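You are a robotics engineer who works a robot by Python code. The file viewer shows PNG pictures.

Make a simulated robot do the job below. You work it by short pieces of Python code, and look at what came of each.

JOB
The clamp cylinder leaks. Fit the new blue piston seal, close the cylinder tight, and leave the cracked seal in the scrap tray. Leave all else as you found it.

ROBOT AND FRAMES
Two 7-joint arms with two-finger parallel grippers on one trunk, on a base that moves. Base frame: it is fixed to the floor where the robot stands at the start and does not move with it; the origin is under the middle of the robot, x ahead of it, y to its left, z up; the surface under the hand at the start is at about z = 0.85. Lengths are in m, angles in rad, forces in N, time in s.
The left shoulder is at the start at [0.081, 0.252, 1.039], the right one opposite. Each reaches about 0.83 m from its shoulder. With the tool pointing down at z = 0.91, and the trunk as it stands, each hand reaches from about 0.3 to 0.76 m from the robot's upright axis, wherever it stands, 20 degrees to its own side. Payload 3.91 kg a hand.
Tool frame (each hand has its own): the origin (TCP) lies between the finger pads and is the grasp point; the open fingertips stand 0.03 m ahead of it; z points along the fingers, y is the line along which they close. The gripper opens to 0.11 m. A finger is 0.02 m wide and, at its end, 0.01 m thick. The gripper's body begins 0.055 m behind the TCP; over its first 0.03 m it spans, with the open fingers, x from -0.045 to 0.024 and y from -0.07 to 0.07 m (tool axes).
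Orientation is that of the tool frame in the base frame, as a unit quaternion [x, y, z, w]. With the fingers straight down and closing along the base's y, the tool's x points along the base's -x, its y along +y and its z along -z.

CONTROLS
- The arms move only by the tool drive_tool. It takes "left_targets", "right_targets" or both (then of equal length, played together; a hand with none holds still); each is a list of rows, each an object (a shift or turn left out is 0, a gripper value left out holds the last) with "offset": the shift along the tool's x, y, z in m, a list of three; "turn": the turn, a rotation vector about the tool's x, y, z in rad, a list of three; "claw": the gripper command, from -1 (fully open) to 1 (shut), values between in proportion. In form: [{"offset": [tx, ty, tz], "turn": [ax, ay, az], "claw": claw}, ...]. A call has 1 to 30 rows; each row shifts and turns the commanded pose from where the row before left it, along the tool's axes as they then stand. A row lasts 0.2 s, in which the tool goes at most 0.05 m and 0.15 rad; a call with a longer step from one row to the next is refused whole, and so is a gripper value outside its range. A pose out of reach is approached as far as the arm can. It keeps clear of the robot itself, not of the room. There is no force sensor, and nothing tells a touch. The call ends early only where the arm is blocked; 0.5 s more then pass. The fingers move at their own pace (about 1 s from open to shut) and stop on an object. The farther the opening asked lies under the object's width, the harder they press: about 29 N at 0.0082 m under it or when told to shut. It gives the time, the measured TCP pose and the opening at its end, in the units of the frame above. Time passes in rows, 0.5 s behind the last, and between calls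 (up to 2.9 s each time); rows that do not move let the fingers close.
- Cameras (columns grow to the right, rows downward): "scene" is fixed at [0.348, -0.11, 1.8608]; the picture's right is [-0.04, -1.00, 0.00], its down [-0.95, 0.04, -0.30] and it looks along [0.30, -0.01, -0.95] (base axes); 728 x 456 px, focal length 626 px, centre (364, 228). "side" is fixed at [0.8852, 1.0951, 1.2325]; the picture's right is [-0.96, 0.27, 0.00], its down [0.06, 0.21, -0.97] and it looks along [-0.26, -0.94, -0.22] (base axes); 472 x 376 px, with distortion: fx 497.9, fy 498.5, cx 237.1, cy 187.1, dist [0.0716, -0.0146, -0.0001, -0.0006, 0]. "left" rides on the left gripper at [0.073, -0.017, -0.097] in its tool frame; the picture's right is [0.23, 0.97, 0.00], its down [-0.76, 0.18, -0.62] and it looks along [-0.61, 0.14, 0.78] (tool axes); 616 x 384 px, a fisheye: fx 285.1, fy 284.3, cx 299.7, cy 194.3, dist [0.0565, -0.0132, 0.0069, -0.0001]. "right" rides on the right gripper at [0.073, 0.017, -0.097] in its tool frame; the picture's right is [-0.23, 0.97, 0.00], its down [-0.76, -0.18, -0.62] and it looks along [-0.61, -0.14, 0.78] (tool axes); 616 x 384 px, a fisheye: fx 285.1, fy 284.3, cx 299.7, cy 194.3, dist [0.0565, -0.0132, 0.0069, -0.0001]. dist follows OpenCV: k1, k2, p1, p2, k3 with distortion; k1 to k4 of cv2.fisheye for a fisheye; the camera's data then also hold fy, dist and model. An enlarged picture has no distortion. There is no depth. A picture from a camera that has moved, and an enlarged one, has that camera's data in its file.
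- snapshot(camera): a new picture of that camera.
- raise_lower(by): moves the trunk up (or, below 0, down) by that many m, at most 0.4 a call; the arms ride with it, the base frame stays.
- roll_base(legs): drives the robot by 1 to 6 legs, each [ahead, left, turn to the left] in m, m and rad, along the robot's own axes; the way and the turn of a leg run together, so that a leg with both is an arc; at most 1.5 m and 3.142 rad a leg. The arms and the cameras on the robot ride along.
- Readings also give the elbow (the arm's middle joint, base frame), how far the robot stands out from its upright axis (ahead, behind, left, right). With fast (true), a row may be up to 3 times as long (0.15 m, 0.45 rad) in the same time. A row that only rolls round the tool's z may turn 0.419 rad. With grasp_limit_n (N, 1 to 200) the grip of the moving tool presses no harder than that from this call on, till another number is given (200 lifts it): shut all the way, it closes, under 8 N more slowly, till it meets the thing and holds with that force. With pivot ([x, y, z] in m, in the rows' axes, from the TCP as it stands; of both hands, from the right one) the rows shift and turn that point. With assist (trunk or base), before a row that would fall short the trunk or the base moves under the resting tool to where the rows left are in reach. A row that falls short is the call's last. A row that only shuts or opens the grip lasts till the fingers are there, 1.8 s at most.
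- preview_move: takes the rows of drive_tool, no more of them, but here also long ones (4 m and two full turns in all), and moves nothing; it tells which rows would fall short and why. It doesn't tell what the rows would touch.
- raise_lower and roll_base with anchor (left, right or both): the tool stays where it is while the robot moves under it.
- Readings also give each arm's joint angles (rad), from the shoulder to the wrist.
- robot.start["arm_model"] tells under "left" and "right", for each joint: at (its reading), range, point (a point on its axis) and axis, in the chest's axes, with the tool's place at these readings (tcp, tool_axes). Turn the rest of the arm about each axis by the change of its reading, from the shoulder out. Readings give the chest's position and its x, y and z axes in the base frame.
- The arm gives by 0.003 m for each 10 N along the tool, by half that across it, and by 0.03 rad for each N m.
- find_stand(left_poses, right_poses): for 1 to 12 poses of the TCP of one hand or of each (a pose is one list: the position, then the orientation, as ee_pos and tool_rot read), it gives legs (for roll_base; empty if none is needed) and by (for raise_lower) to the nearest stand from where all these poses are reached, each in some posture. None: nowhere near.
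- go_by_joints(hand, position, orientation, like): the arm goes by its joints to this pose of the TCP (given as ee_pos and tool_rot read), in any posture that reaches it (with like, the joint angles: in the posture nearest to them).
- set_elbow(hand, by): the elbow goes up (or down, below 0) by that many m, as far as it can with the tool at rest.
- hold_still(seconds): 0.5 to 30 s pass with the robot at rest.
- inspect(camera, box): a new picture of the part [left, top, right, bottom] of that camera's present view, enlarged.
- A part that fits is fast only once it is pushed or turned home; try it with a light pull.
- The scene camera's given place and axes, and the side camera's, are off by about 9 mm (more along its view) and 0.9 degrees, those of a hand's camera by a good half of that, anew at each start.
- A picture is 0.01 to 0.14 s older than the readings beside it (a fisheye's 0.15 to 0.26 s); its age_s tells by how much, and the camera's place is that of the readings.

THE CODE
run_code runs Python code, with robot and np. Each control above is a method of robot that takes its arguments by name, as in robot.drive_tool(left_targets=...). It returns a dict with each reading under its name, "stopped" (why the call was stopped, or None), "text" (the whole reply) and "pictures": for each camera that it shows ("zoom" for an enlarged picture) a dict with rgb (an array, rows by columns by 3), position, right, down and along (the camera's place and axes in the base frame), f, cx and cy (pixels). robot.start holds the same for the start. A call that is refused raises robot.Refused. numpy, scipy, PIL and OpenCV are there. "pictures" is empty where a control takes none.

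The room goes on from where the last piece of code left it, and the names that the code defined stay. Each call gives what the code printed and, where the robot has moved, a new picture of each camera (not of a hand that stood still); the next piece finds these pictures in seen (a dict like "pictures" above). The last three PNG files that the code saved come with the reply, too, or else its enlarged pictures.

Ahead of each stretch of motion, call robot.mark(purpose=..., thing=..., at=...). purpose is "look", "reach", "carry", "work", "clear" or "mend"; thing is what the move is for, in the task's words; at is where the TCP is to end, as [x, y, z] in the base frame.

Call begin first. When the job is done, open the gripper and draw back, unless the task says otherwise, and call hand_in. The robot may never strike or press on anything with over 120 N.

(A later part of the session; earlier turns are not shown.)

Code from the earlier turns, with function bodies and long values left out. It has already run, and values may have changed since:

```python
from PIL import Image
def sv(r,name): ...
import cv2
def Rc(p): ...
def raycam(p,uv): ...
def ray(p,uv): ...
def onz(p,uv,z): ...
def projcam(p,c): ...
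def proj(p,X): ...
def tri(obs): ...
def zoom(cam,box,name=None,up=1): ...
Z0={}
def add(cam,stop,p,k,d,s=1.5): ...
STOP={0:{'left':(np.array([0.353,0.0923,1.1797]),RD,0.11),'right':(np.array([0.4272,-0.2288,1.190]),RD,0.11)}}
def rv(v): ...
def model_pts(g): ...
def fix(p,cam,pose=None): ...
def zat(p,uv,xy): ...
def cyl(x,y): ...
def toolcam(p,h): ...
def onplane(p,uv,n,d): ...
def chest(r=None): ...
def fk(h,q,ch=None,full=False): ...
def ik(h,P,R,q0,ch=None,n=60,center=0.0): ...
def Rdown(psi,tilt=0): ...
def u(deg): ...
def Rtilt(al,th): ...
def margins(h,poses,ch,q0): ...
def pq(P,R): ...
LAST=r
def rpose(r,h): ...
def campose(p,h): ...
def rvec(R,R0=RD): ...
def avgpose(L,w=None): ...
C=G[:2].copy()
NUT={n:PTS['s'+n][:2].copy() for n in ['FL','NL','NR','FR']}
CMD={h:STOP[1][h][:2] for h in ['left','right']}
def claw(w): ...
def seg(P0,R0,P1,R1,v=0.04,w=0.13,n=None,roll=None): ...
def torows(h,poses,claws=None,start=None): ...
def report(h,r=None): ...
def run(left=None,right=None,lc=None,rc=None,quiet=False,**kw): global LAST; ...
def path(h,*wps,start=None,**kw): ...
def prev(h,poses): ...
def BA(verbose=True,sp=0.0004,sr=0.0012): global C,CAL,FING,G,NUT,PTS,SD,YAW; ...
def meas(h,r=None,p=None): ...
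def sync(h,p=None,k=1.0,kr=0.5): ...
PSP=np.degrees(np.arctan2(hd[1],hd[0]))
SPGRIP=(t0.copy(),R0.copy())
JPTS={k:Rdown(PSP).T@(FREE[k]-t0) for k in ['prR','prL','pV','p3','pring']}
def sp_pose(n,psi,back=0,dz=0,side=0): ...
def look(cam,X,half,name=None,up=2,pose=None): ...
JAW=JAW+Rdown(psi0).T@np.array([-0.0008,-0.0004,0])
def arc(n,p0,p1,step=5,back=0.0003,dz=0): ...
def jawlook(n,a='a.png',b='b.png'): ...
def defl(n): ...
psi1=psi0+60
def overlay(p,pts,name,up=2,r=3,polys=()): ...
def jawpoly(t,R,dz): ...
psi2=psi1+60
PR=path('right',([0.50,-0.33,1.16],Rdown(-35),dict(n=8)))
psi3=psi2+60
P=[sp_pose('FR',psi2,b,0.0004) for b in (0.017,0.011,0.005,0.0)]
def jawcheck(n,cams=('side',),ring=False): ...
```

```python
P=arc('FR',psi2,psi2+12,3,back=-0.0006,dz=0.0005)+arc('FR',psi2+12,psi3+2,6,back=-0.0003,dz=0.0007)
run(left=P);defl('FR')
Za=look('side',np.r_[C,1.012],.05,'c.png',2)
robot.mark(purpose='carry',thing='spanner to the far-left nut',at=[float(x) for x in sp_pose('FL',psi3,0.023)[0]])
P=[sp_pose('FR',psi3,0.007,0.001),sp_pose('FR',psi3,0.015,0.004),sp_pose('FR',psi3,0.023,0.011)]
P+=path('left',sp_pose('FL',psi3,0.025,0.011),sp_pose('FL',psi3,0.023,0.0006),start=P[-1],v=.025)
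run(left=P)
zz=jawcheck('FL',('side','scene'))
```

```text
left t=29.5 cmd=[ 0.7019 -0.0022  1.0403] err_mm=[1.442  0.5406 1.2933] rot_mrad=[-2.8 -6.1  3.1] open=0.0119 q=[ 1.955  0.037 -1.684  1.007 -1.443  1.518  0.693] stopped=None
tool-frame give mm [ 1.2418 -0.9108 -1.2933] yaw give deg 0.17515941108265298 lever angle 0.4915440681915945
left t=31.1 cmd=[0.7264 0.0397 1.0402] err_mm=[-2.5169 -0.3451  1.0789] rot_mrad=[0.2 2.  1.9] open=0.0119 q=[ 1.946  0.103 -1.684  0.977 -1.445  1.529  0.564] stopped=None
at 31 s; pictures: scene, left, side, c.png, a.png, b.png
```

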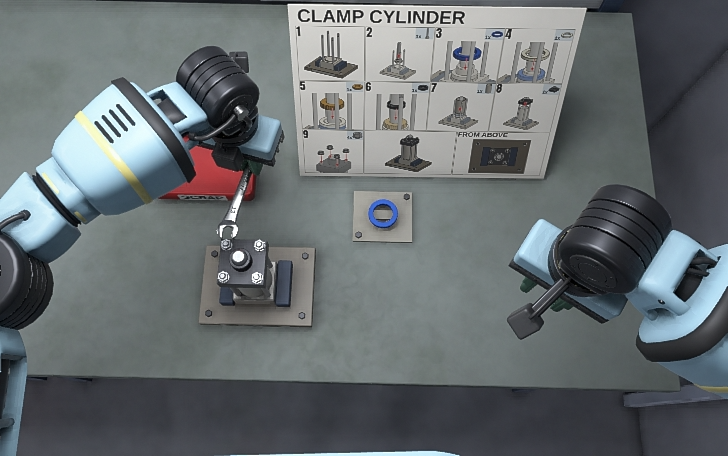

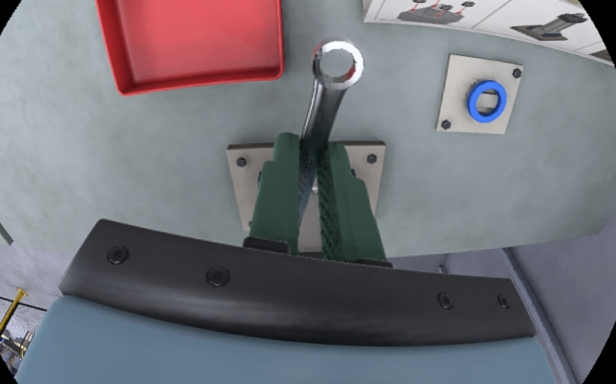

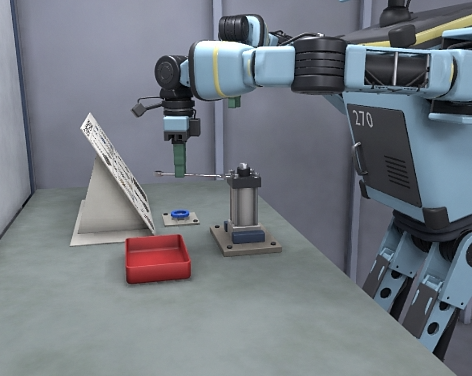

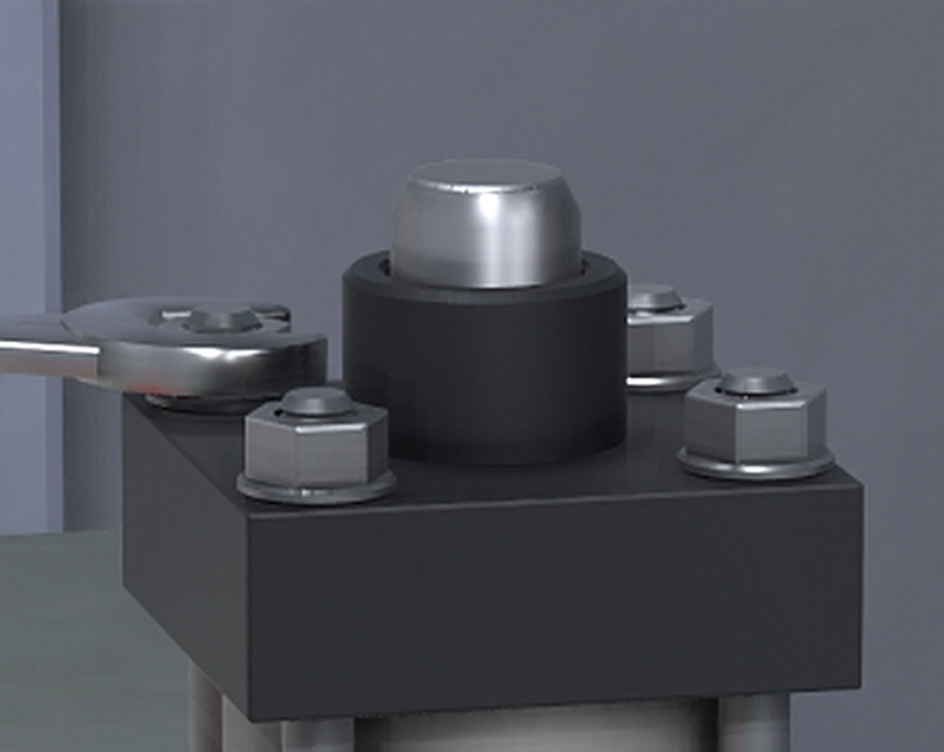

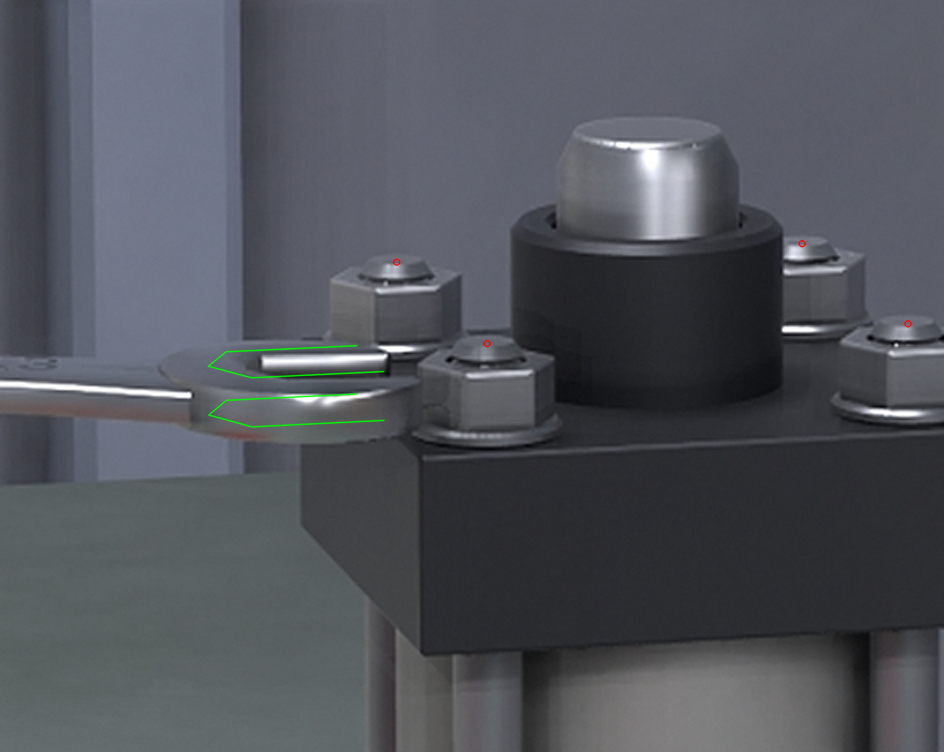

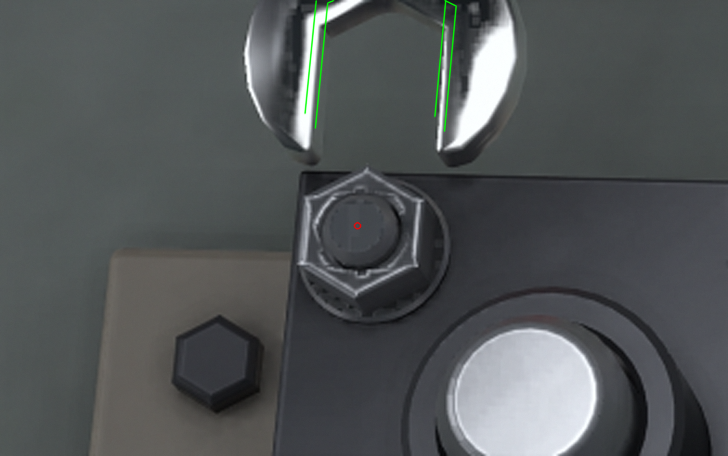

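```python
print(LAST['chest position'],LAST['chest axes'],LAST['robot x, y, heading'])
zz=jawcheck('FL',('side','scene'))
p=robot.snapshot(camera='left')['pictures']['left'];t,R=campose(p,'left');print((t-CMD['left'][0])*1000,rvec(R,CMD['left'][1])*1000)
t,R=campose(seen['left'],'left');print((t-CMD['left'][0])*1000,rvec(R,CMD['left'][1])*1000)
t,R=fk('left',LAST['left_joint angles']);print((t-CMD['left'][0])*1000,rvec(R,CMD['left'][1])*1000)
```

```text
[0.1498, 0.0001, 1.223] [[0.9565, -0.0031, -0.2918], [0.0034, 1.0, 0.0003], [0.2918, -0.0013, 0.9565]] [0.1316, -0.0008, -0.009]
[-3.8384  0.4636  1.4526] [1.0939 0.8636 1.7423]
[-3.8384  0.4636  1.4526] [1.0939 0.8636 1.7423]
[-2.9407  0.0335  0.5657] [-0.1726  1.8869  2.7317]
at 31 s; pictures: a.png, b.png
```

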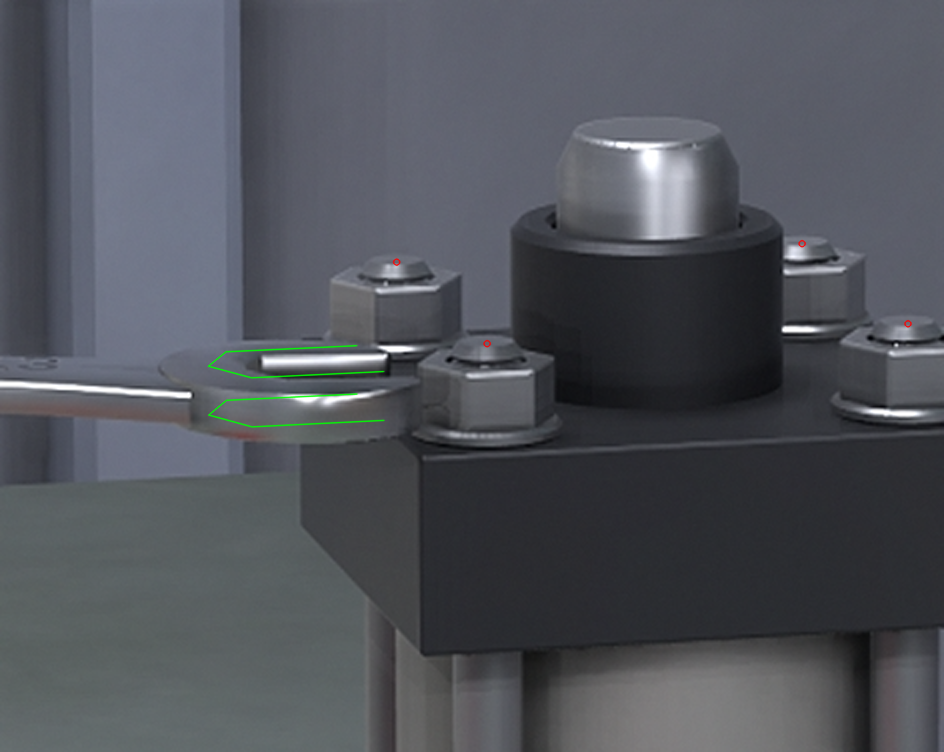

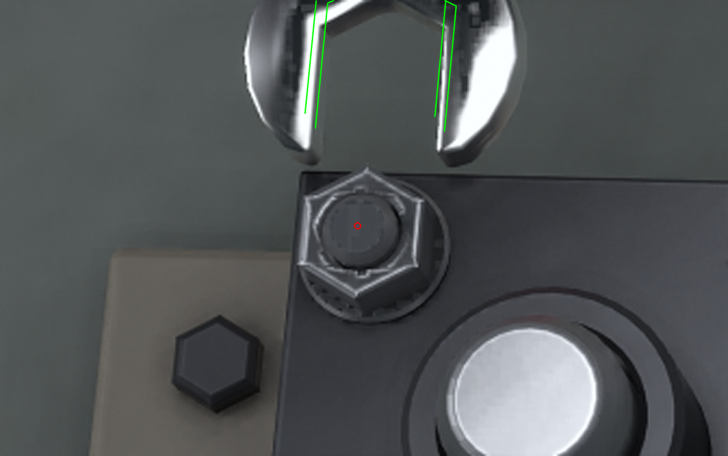

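```python
robot.mark(purpose='work',thing='far-left nut, loosen with the spanner',at=[float(x) for x in sp_pose('FL',psi3+60)[0]])
P=[sp_pose('FL',psi3,b,0.0006) for b in (0.018,0.012,0.007,0.003)]
run(left=P);print(LAST['chest position'],LAST['chest axes'][0])
zz=jawcheck('FL',('side','scene'))
```

```text
left t=32.3 cmd=[0.7065 0.0407 1.0402] err_mm=[-1.1353 -0.1903  0.8784] rot_mrad=[-1.8  0.5  3.4] open=0.0119 q=[ 1.981  0.155 -1.717  1.114 -1.415  1.503  0.642] stopped=None
[0.1515, -0.0005, 1.2207] [0.955, -0.0032, -0.2965]
at 32 s; pictures: scene, left, side, a.png, b.png
```

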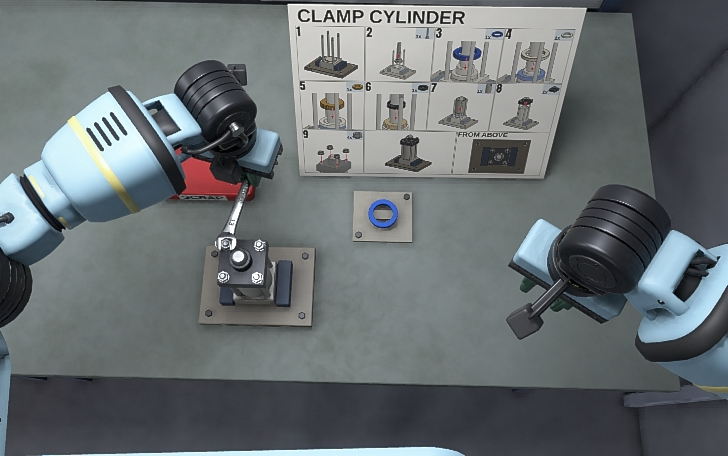

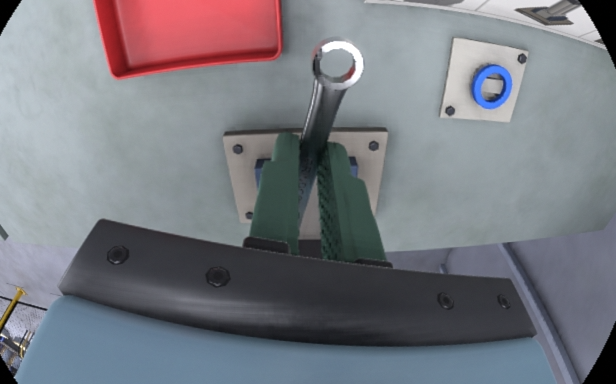

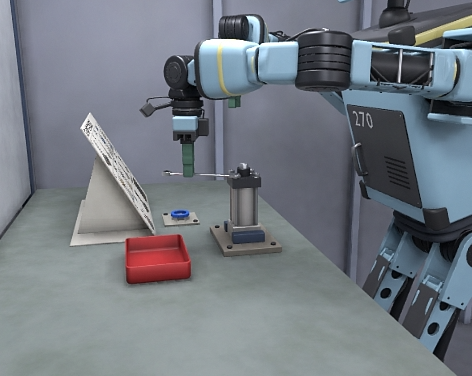

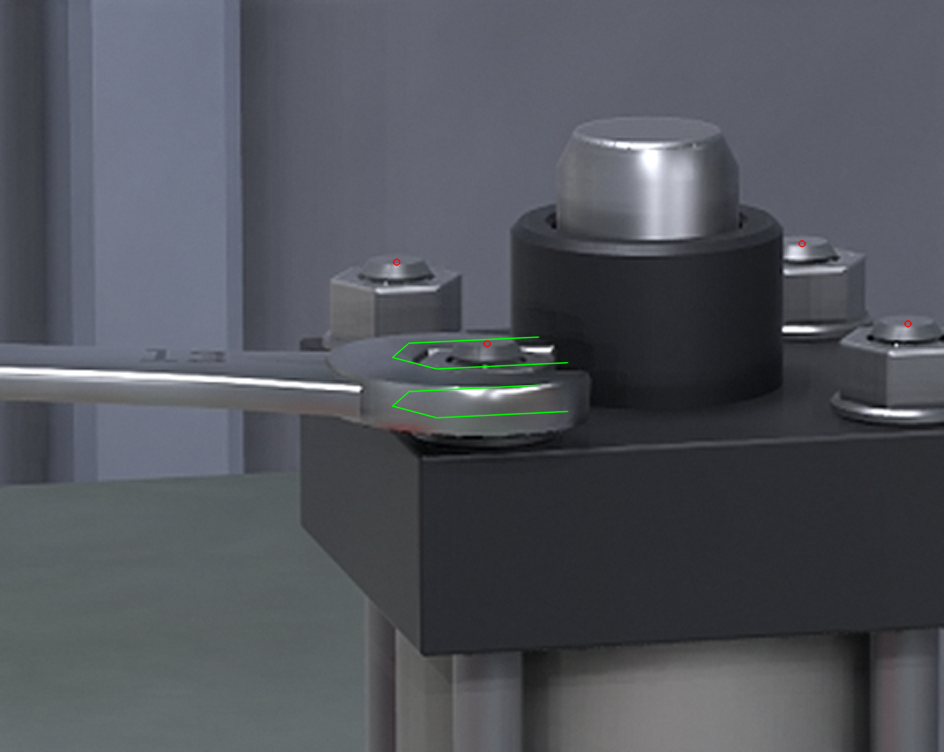

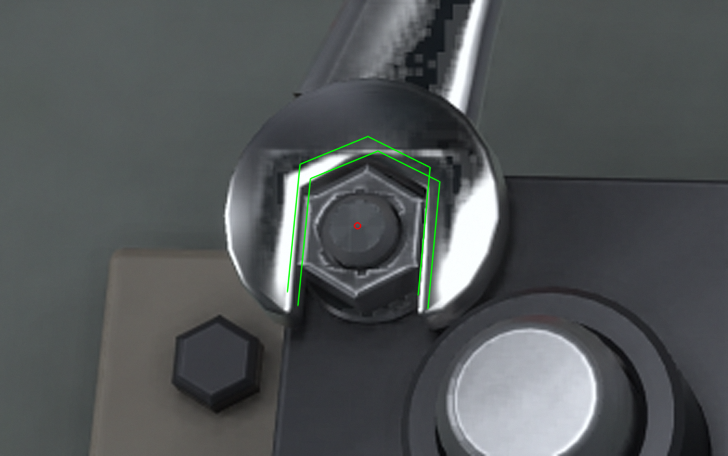

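```python
psi4=psi3+60
P=arc('FL',psi3,psi3+12,3,back=0.002,dz=0.0008)+arc('FL',psi3+12,psi4+2,6,back=0.0015,dz=0.001)
P+=[sp_pose('FL',psi4,0.008,0.0012),sp_pose('FL',psi4,0.016,0.004),sp_pose('FL',psi4,0.028,0.014),sp_pose('FL',psi4,0.05,0.04)]
run(left=P)
Z5={}
Z5['si']=zoom('side',[210,155,280,205]);Z5['sc']=zoom('scene',[195,228,295,300],'b.png',2)
A=Z0['si_top']['rgb'][100:200,100:360];B=Z5['si']['rgb'][100:200,100:360]
Image.fromarray(np.vstack([A,B])).resize((1300,1000),Image.LANCZOS).save('a.png')
def shift(A,B,box):
    x0,y0,x1,y1=box;g=lambda I:cv2.resize(cv2.cvtColor(I,cv2.COLOR_RGB2GRAY),None,fx=8,fy=8,interpolation=cv2.INTER_CUBIC)
    m=cv2.matchTemplate(g(B[y0-8:y1+8,x0-8:x1+8]),g(A[y0:y1,x0:x1]),cv2.TM_CCOEFF_NORMED);_,v,_,l=cv2.minMaxLoc(m);return l[0]/8-8,l[1]/8-8,v
for n,bx in dict(NL=(292,150,335,171),FL=(152,157,195,177),FR=(122,128,150,148)).items(): print(n,shift(Z0['si_top']['rgb'],Z5['si']['rgb'],bx),'mm/px',1.09/3359*1e3)
```

```text
left t=36.2 cmd=[0.7064 0.1817 1.0796] err_mm=[-1.7976 -2.7547  1.5407] rot_mrad=[-1.1  3.9  1.2] open=0.0119 q=[ 2.073  0.494 -1.737  1.319 -1.379  1.552  1.552] stopped=None
NL (-0.25, -0.625, 0.9731163382530212) mm/px 0.32450133968442996
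FL (0.125, -0.375, 0.9706697463989258) mm/px 0.32450133968442996
FR (-0.125, -0.625, 0.9850977063179016) mm/px 0.32450133968442996
at 36 s; pictures: scene, left, side, b.png, a.png
```

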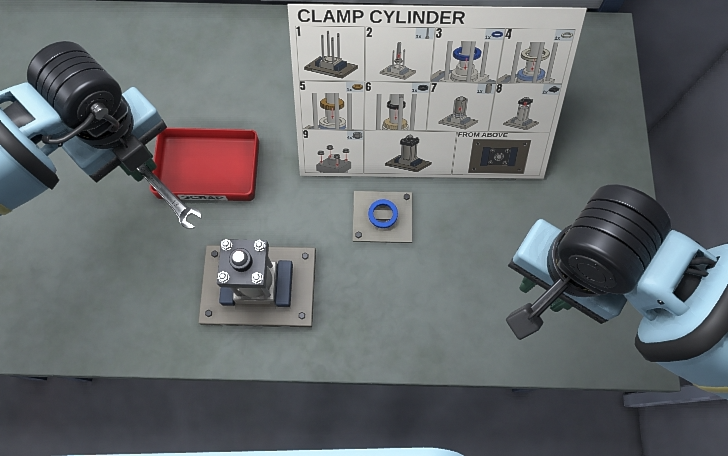

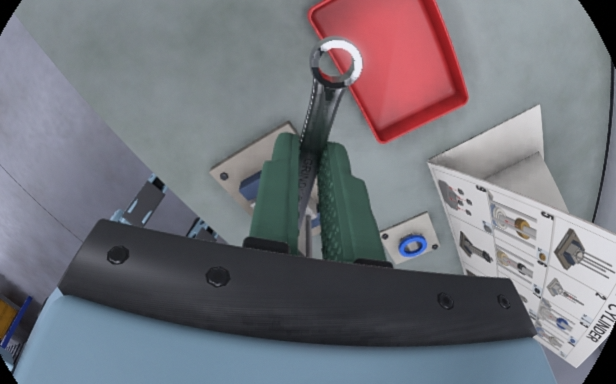

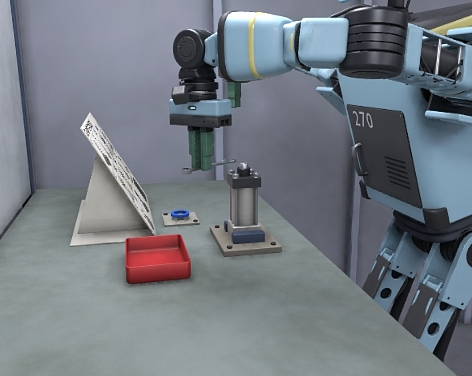

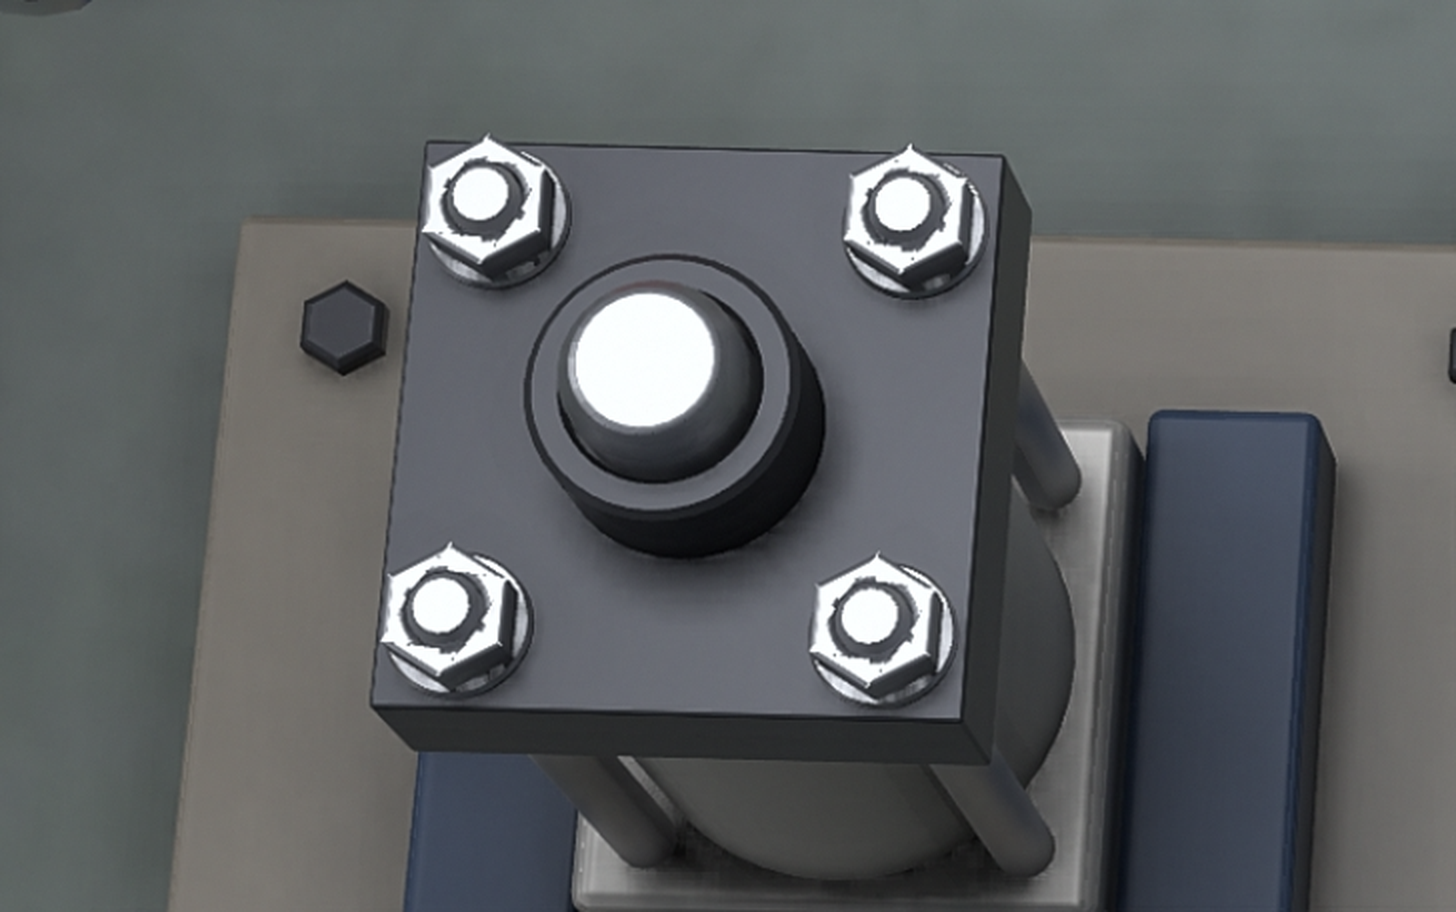

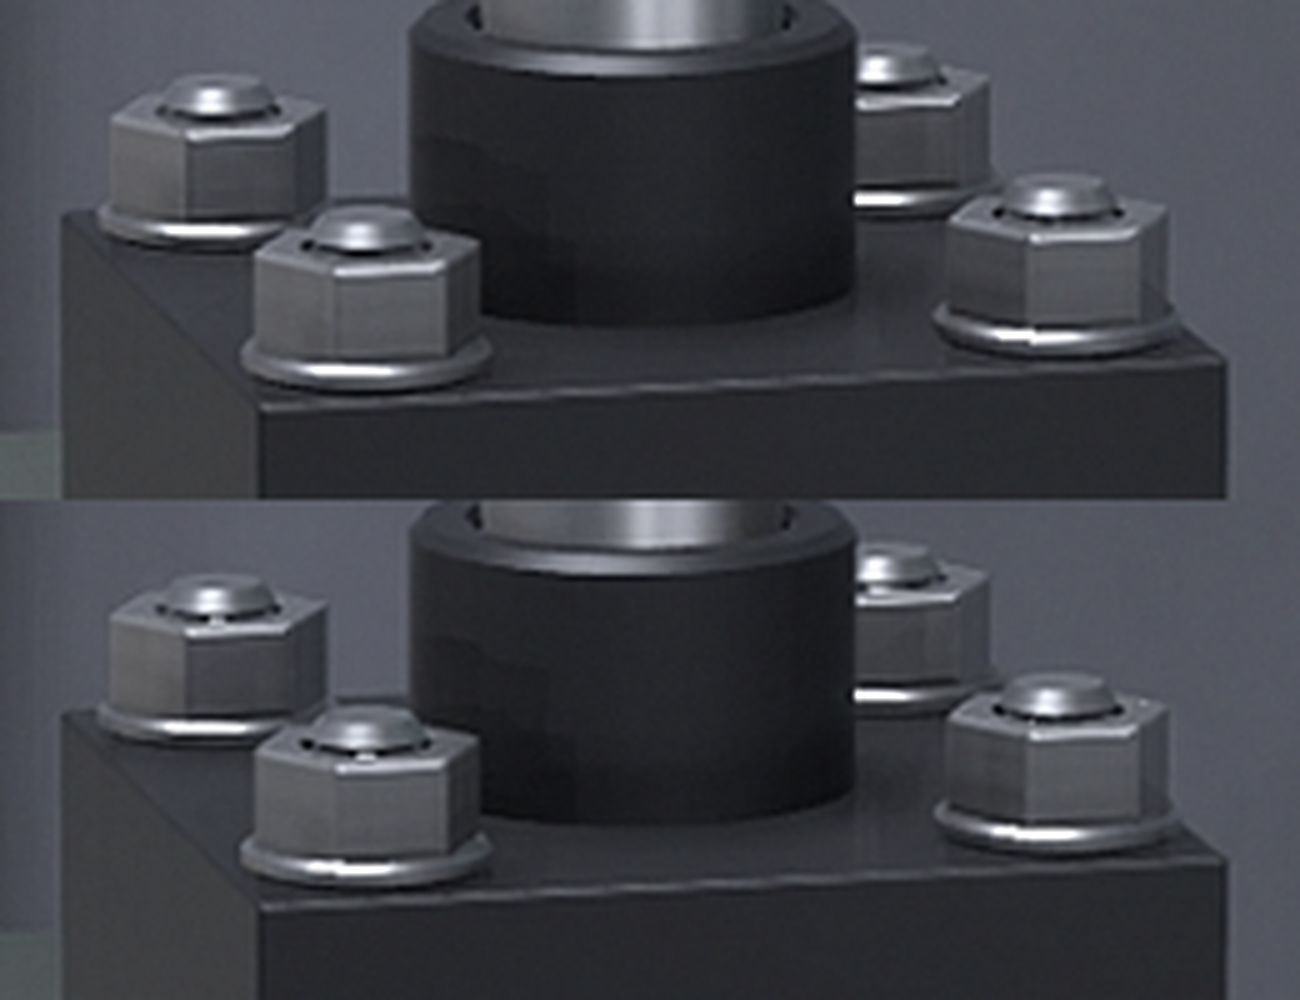

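```python
def ypath(h,pts,psis,n):
    """top-down path through the points, yaw going from psis[0] to psis[1], n rows"""
    pts=np.array([CMD[h][0]]+[np.array(p,float) for p in pts]);s=np.r_[0,np.cumsum(np.linalg.norm(np.diff(pts,axis=0),axis=1))];s/=s[-1]
    return [(np.array([np.interp(k/n,s,pts[:,i]) for i in range(3)]),Rdown(psis[0]+(psis[1]-psis[0])*k/n)) for k in range(1,n+1)]
robot.mark(purpose='reach',thing='near-right nut',at=[*map(float,NUT['NR']),1.039])
def plan(nl):
    PL=ypath('left',[[0.69,0.30,1.07],[SPGRIP[0][0],SPGRIP[0][1],0.93]],(psi4,PSP),nl)
    PR=ypath('right',[[0.54,-0.06,1.11],[*NUT['NR'],1.07]],(-35,-108),max(13,nl-4));return PL,PR
PL,PR=plan(14);prev('left',PL);prev('right',PR)
try: run(left=PL,right=PR,rc=claw(0.022))
except robot.Refused as e:
    print('refused',e);PL,PR=plan(27);run(left=PL,right=PR,rc=claw(0.022))
print([l for l in LAST['text'].split('\n') if 'allow' in l])
Z6={};Z6['r']=look('right',np.r_[C,1.01],.05,'a.png',2)
```

```text
left preview: every row is in reach
right preview: every row is in reach
refused row 1 steps farther than a row can; nothing moved
left t=42.1 cmd=[0.6768 0.3305 0.93  ] err_mm=[-1.5951  0.0356 -0.1273] rot_mrad=[-2.   6.   0.4] open=0.0119 q=[ 1.815  0.84  -1.765  1.449 -1.578  1.333 -2.454] stopped=None
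right t=42.1 cmd=[0.5572 0.0251 1.07  ] err_mm=[ 0.6856 -0.0848  1.4032] rot_mrad=[ 2.3 -3.  -0. ] open=0.0215 q=[ 2.613 -0.073 -2.293  1.649  2.445 -0.953  3.019] stopped=None
["left joints allow a turn about the tool's z of: [0.524, -5.411]", "right joints allow a turn about the tool's z of: [0.175, -6.283]"]
at 42 s; pictures: scene, right, left, side, a.png
```

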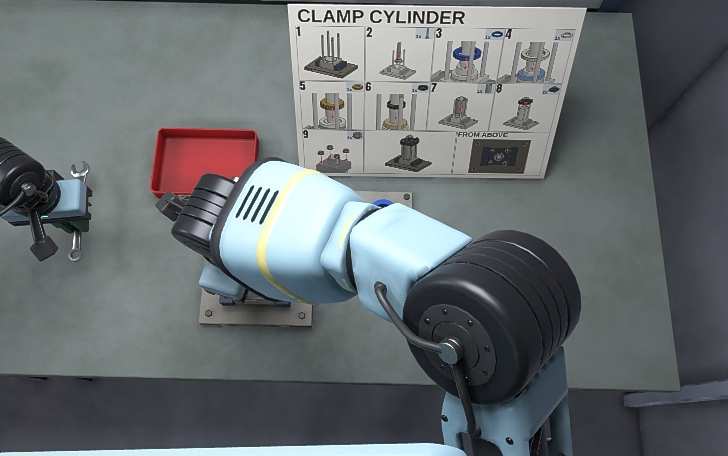

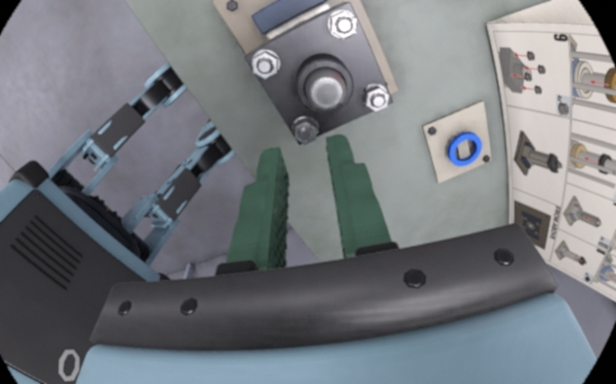

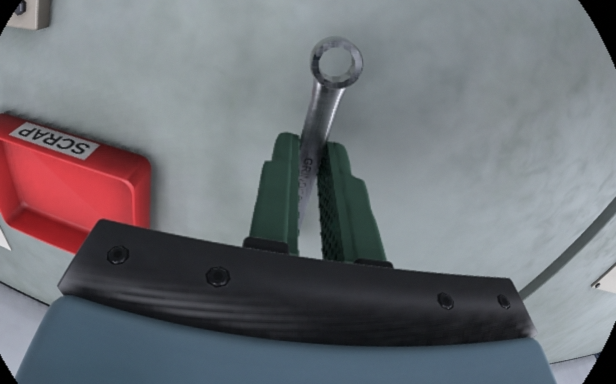

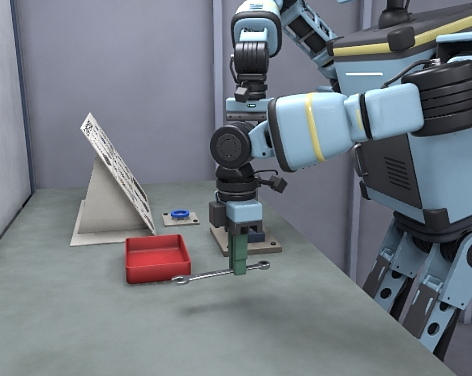

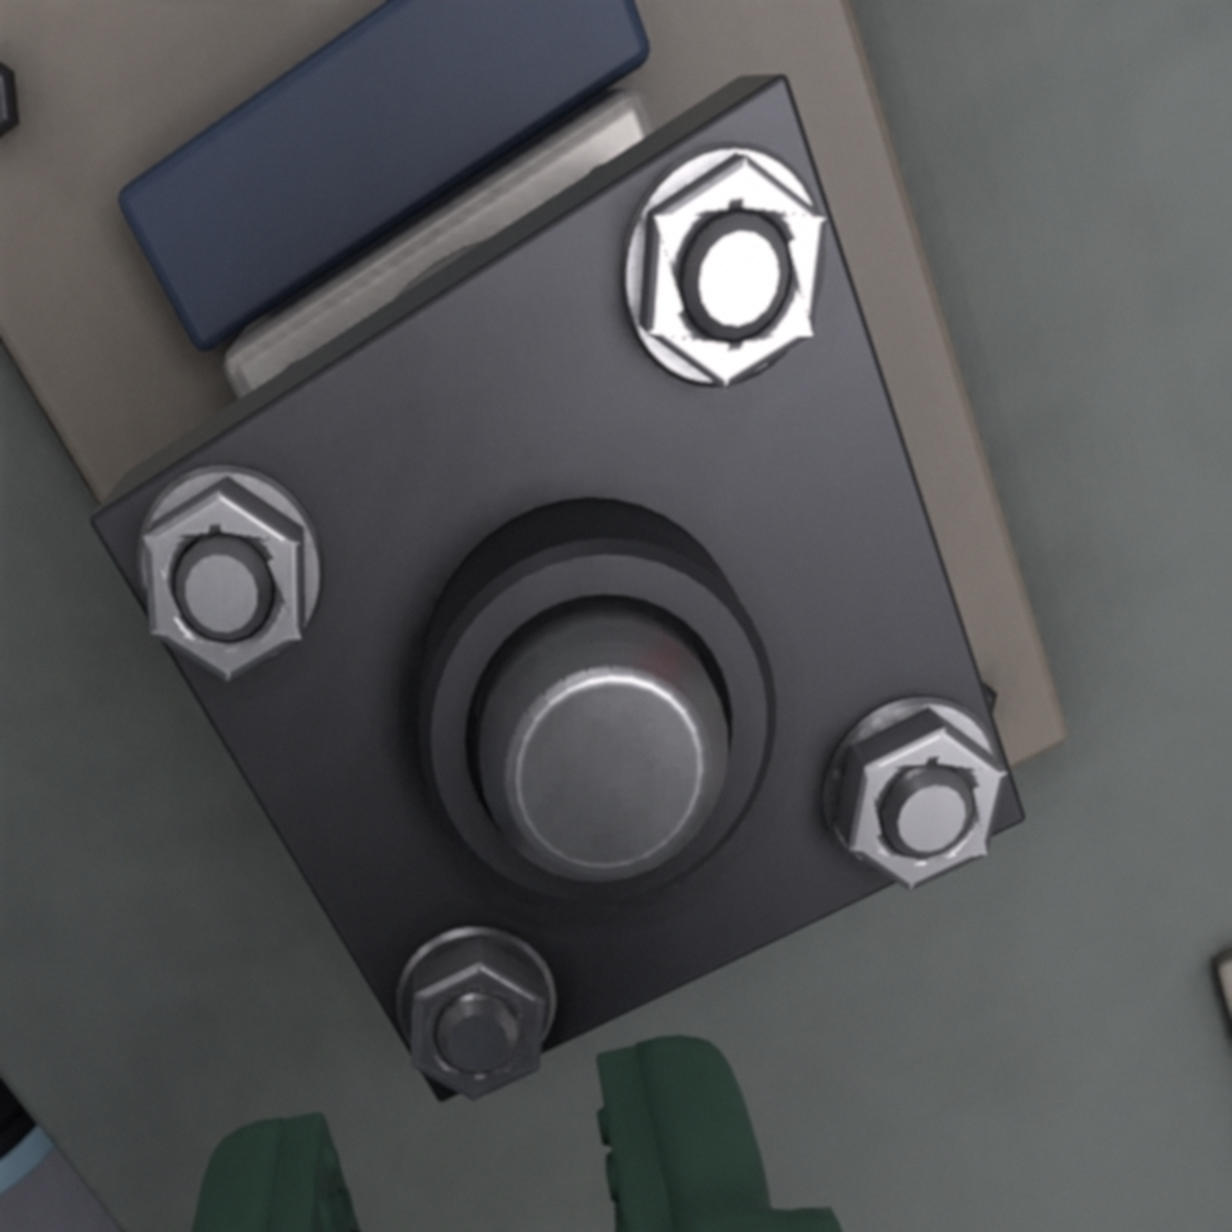

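```python
STOP[6]={'right':(*meas('right',p=Z6['r']),0.0215)}
add('right',6,Z6['r'],2,dict(cFL=(785,75),cNL=(91,519),cNR=(441,1102),cFR=(1025,818),sFL=(739,277),sNL=(221,594),sNR=(476,1036),sFR=(932,817),rod=(609,770),bFL=(741,76)),2.5)
add('right',6,Z6['r'],2,{'fr+-':(323,1112),'fr++':(597,1054)},5)
BA(sp=0.0007,sr=0.0015)
t,R,_=STOP[6]['right'];t=t+SD[(6,'right')][:3];R=rv(SD[(6,'right')][3:])@R
print('vision tool',t,(t-CMD['right'][0])*1000,rvec(R,CMD['right'][1])*1000,'nut in tool',R.T@(PTS['sNR']-t))
print(NUT)
```

```text
cost 48.16473778621307 327
scene [ 0.0036 -0.0008  0.0081  0.0071 -0.0003 -0.0159]
side [ 0.0009 -0.0009 -0.0075 -0.0054 -0.0034  0.0019]
left [-0.0035  0.0007  0.0029  0.0072 -0.0072 -0.0012]
right [-0.0046 -0.0006  0.0008  0.0102  0.0048  0.0013]
cx=0.5816±0.4 cy=0.0473±0.4 yaw=-0.0475±1.3 zc=1.0059±0.8 hc=0.0213±0.2 wc=0.0322±0.1 a=0.0232±0.1 zs=1.0162±0.8 zr=1.0340±0.8 zj=0.8684±0.9 jx=0.0490±0.1 jy=0.0739±0.1 k1x=0.6637±0.5 k1y=-0.1165±0.5 k2x=0.7299±0.6 k2y=-0.1998±0.6 zk=0.8602±0.9
fing [0.0097 0.0009 0.0299]
(0, 'left') [-0.0569 -0.0972 -0.8081 -0.4456  0.0955  0.37  ]
(0, 'right') [-0.7457  0.6273  0.3321  0.2948 -0.9192  0.403 ]
(1, 'left') [ 0.6357  0.0027 -0.4363  0.573   0.8894 -0.3019]
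(1, 'right') [ 0.7399 -0.5461 -0.3351  0.122   1.098  -0.9456]
(2, 'left') [ 0.0642  0.2689  0.5893  0.1359 -0.8811  0.1957]
(6, 'right') [-0.6612 -0.2218  0.6477  0.1567 -0.0113  0.1979]
vision tool [0.5568 0.0247 1.0721] [-0.4246 -0.4081  2.1407] [ 2.6022 -2.0488 -0.2406] nut in tool [0.0005 0.0003 0.056 ]
{'FL': array([0.606 , 0.0694]), 'NL': array([0.5595, 0.0716]), 'NR': array([0.5573, 0.0252]), 'FR': array([0.6037, 0.023 ])}
at 42 s; pictures: none, as the robot has not moved
```

```python
def roll(h,p1,step=20):
    P,R=CMD[h];p0=PSI[h];k=max(1,int(np.ceil(abs(p1-p0)/step-1e-6)));PSI[h]=p1
    return [(P,rv([0,0,np.radians(p1-p0)*i/k])@R) for i in range(1,k+1)]
PSI={'right':-108,'left':PSP}
CMD['right']=(CMD['right'][0]+[-0.0002,-0.0003,0.001],CMD['right'][1])
P=path('right',([*NUT['NR'],1.046],Rdown(-108),dict(n=2)),([*NUT['NR'],1.0393],Rdown(-108),dict(n=2)))
run(right=P+[P[-1]],rc=[None]*4+[1])
Za=look('right',np.r_[NUT['NR'],1.012],.035,'a.png',1)
robot.mark(purpose='work',thing='near-right nut, unscrew',at=[*map(float,NUT['NR']),1.04])
run(right=roll('right',12,15))
Zb=look('right',np.r_[NUT['NR'],1.012],.035,'b.png',1);Zc=look('side',np.r_[NUT['NR'],1.012],.05,'c.png',2)
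```

```text
right t=43.6 cmd=[0.5573 0.0252 1.0393] err_mm=[ 0.7057 -0.2075 -0.4075] rot_mrad=[ 2.6 -0.5 -1.3] open=0.0132 q=[ 2.566 -0.115 -2.349  1.655  2.438 -0.871  3.021] stopped=None
right t=45.7 cmd=[0.5573 0.0252 1.0393] err_mm=[2.5005 0.513  0.0633] rot_mrad=[ 4.2 -5.5  2.8] open=0.0122 q=[ 2.334  0.066 -2.044  1.658  2.026 -1.134  1.166] stopped=None
at 46 s; pictures: scene, right, side, a.png, b.png, c.png
```

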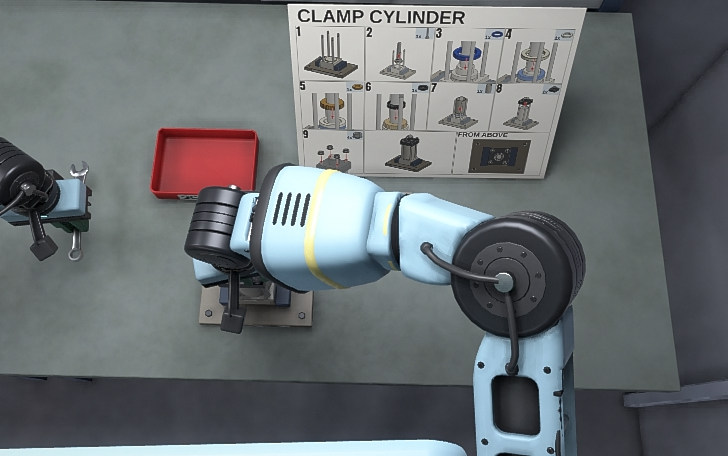

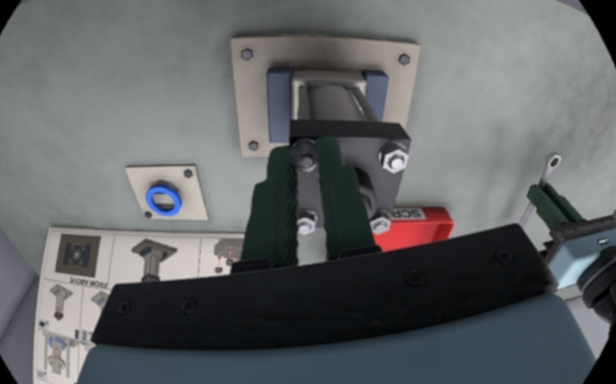

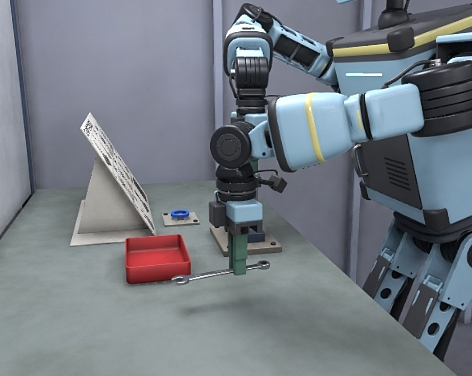

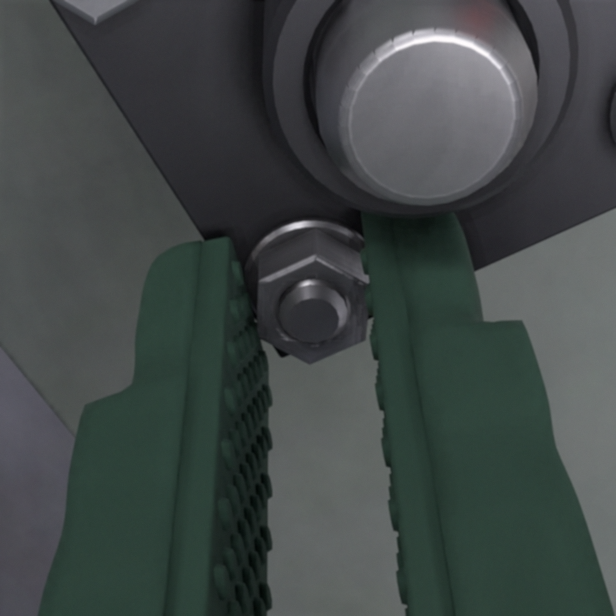

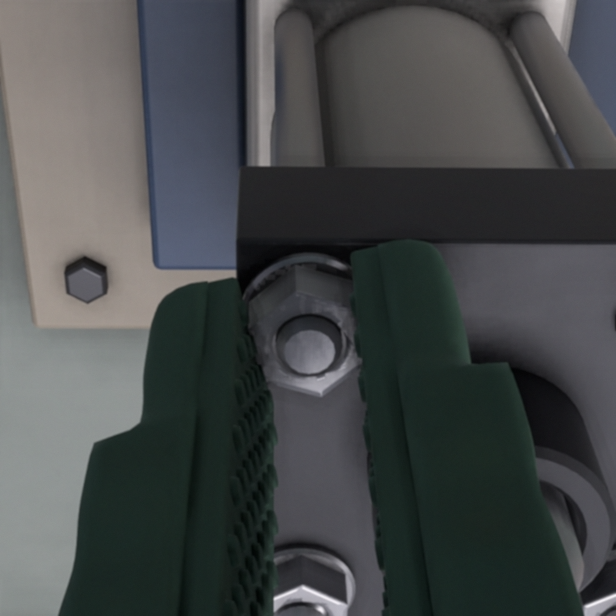

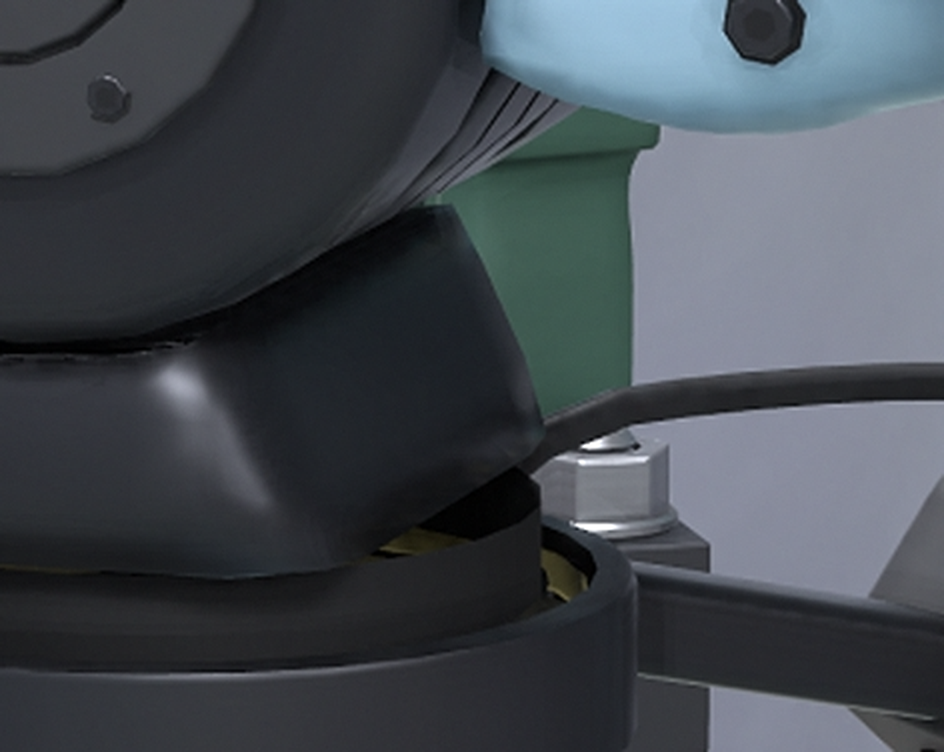

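```python
robot.mark(purpose='carry',thing='spanner back to its place',at=[float(x) for x in SPGRIP[0]])
g=np.array([0.6772,0.3305,0.8808])
P=path('left',(g+[0,0,.008],Rdown(PSP),dict(n=2)),(g,Rdown(PSP),dict(n=2)))
run(left=P+[P[-1]]*2,lc=[None]*5+[claw(0.03)])
robot.mark(purpose='clear',thing='spanner',at=[0.50,0.29,1.08])
P=path('left',(g+[-.005,0,.04],Rdown(PSP),dict(n=2)),([0.50,0.29,1.08],Rdown(-2.7)))
run(left=P,lc=[None,None]+[claw(0.085)]*(len(P)-2))
robot.mark(purpose='work',thing='near-right nut, unscrew',at=[*map(float,NUT['NR']),1.04])
run(right=roll('right',200,21));print([l for l in LAST['text'].split('\n') if 'allow' in l])
Zb=look('right',np.r_[NUT['NR'],1.012],.035,'b.png',1);Zc=look('side',np.r_[NUT['NR'],1.012],.05,'c.png',2)
```

```text
left t=47.1 cmd=[0.6772 0.3305 0.8808] err_mm=[-0.4189  0.4425  0.2885] rot_mrad=[-2.   2.1  6.1] open=0.0301 q=[ 1.733  0.806 -1.775  1.388 -1.614  1.25  -2.464] stopped=None
left t=49.2 cmd=[0.5  0.29 1.08] err_mm=[-2.1255  1.3854 -2.3026] rot_mrad=[ 5.6 -2.2  1. ] open=0.0849 q=[ 2.094  1.169 -1.642  2.241 -1.422  1.625 -2.112] stopped=None
right t=51.4 cmd=[0.5573 0.0252 1.0393] err_mm=[2.6058 0.6481 0.7662] rot_mrad=[ 2.3 -1.3  7. ] open=0.0122 q=[ 2.072  0.148 -1.752  1.648  1.758 -1.405 -2.035] stopped=None
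["right joints allow a turn about the tool's z of: [5.411, -0.873]"]
at 51 s; pictures: scene, right, left, side, b.png, c.png
```

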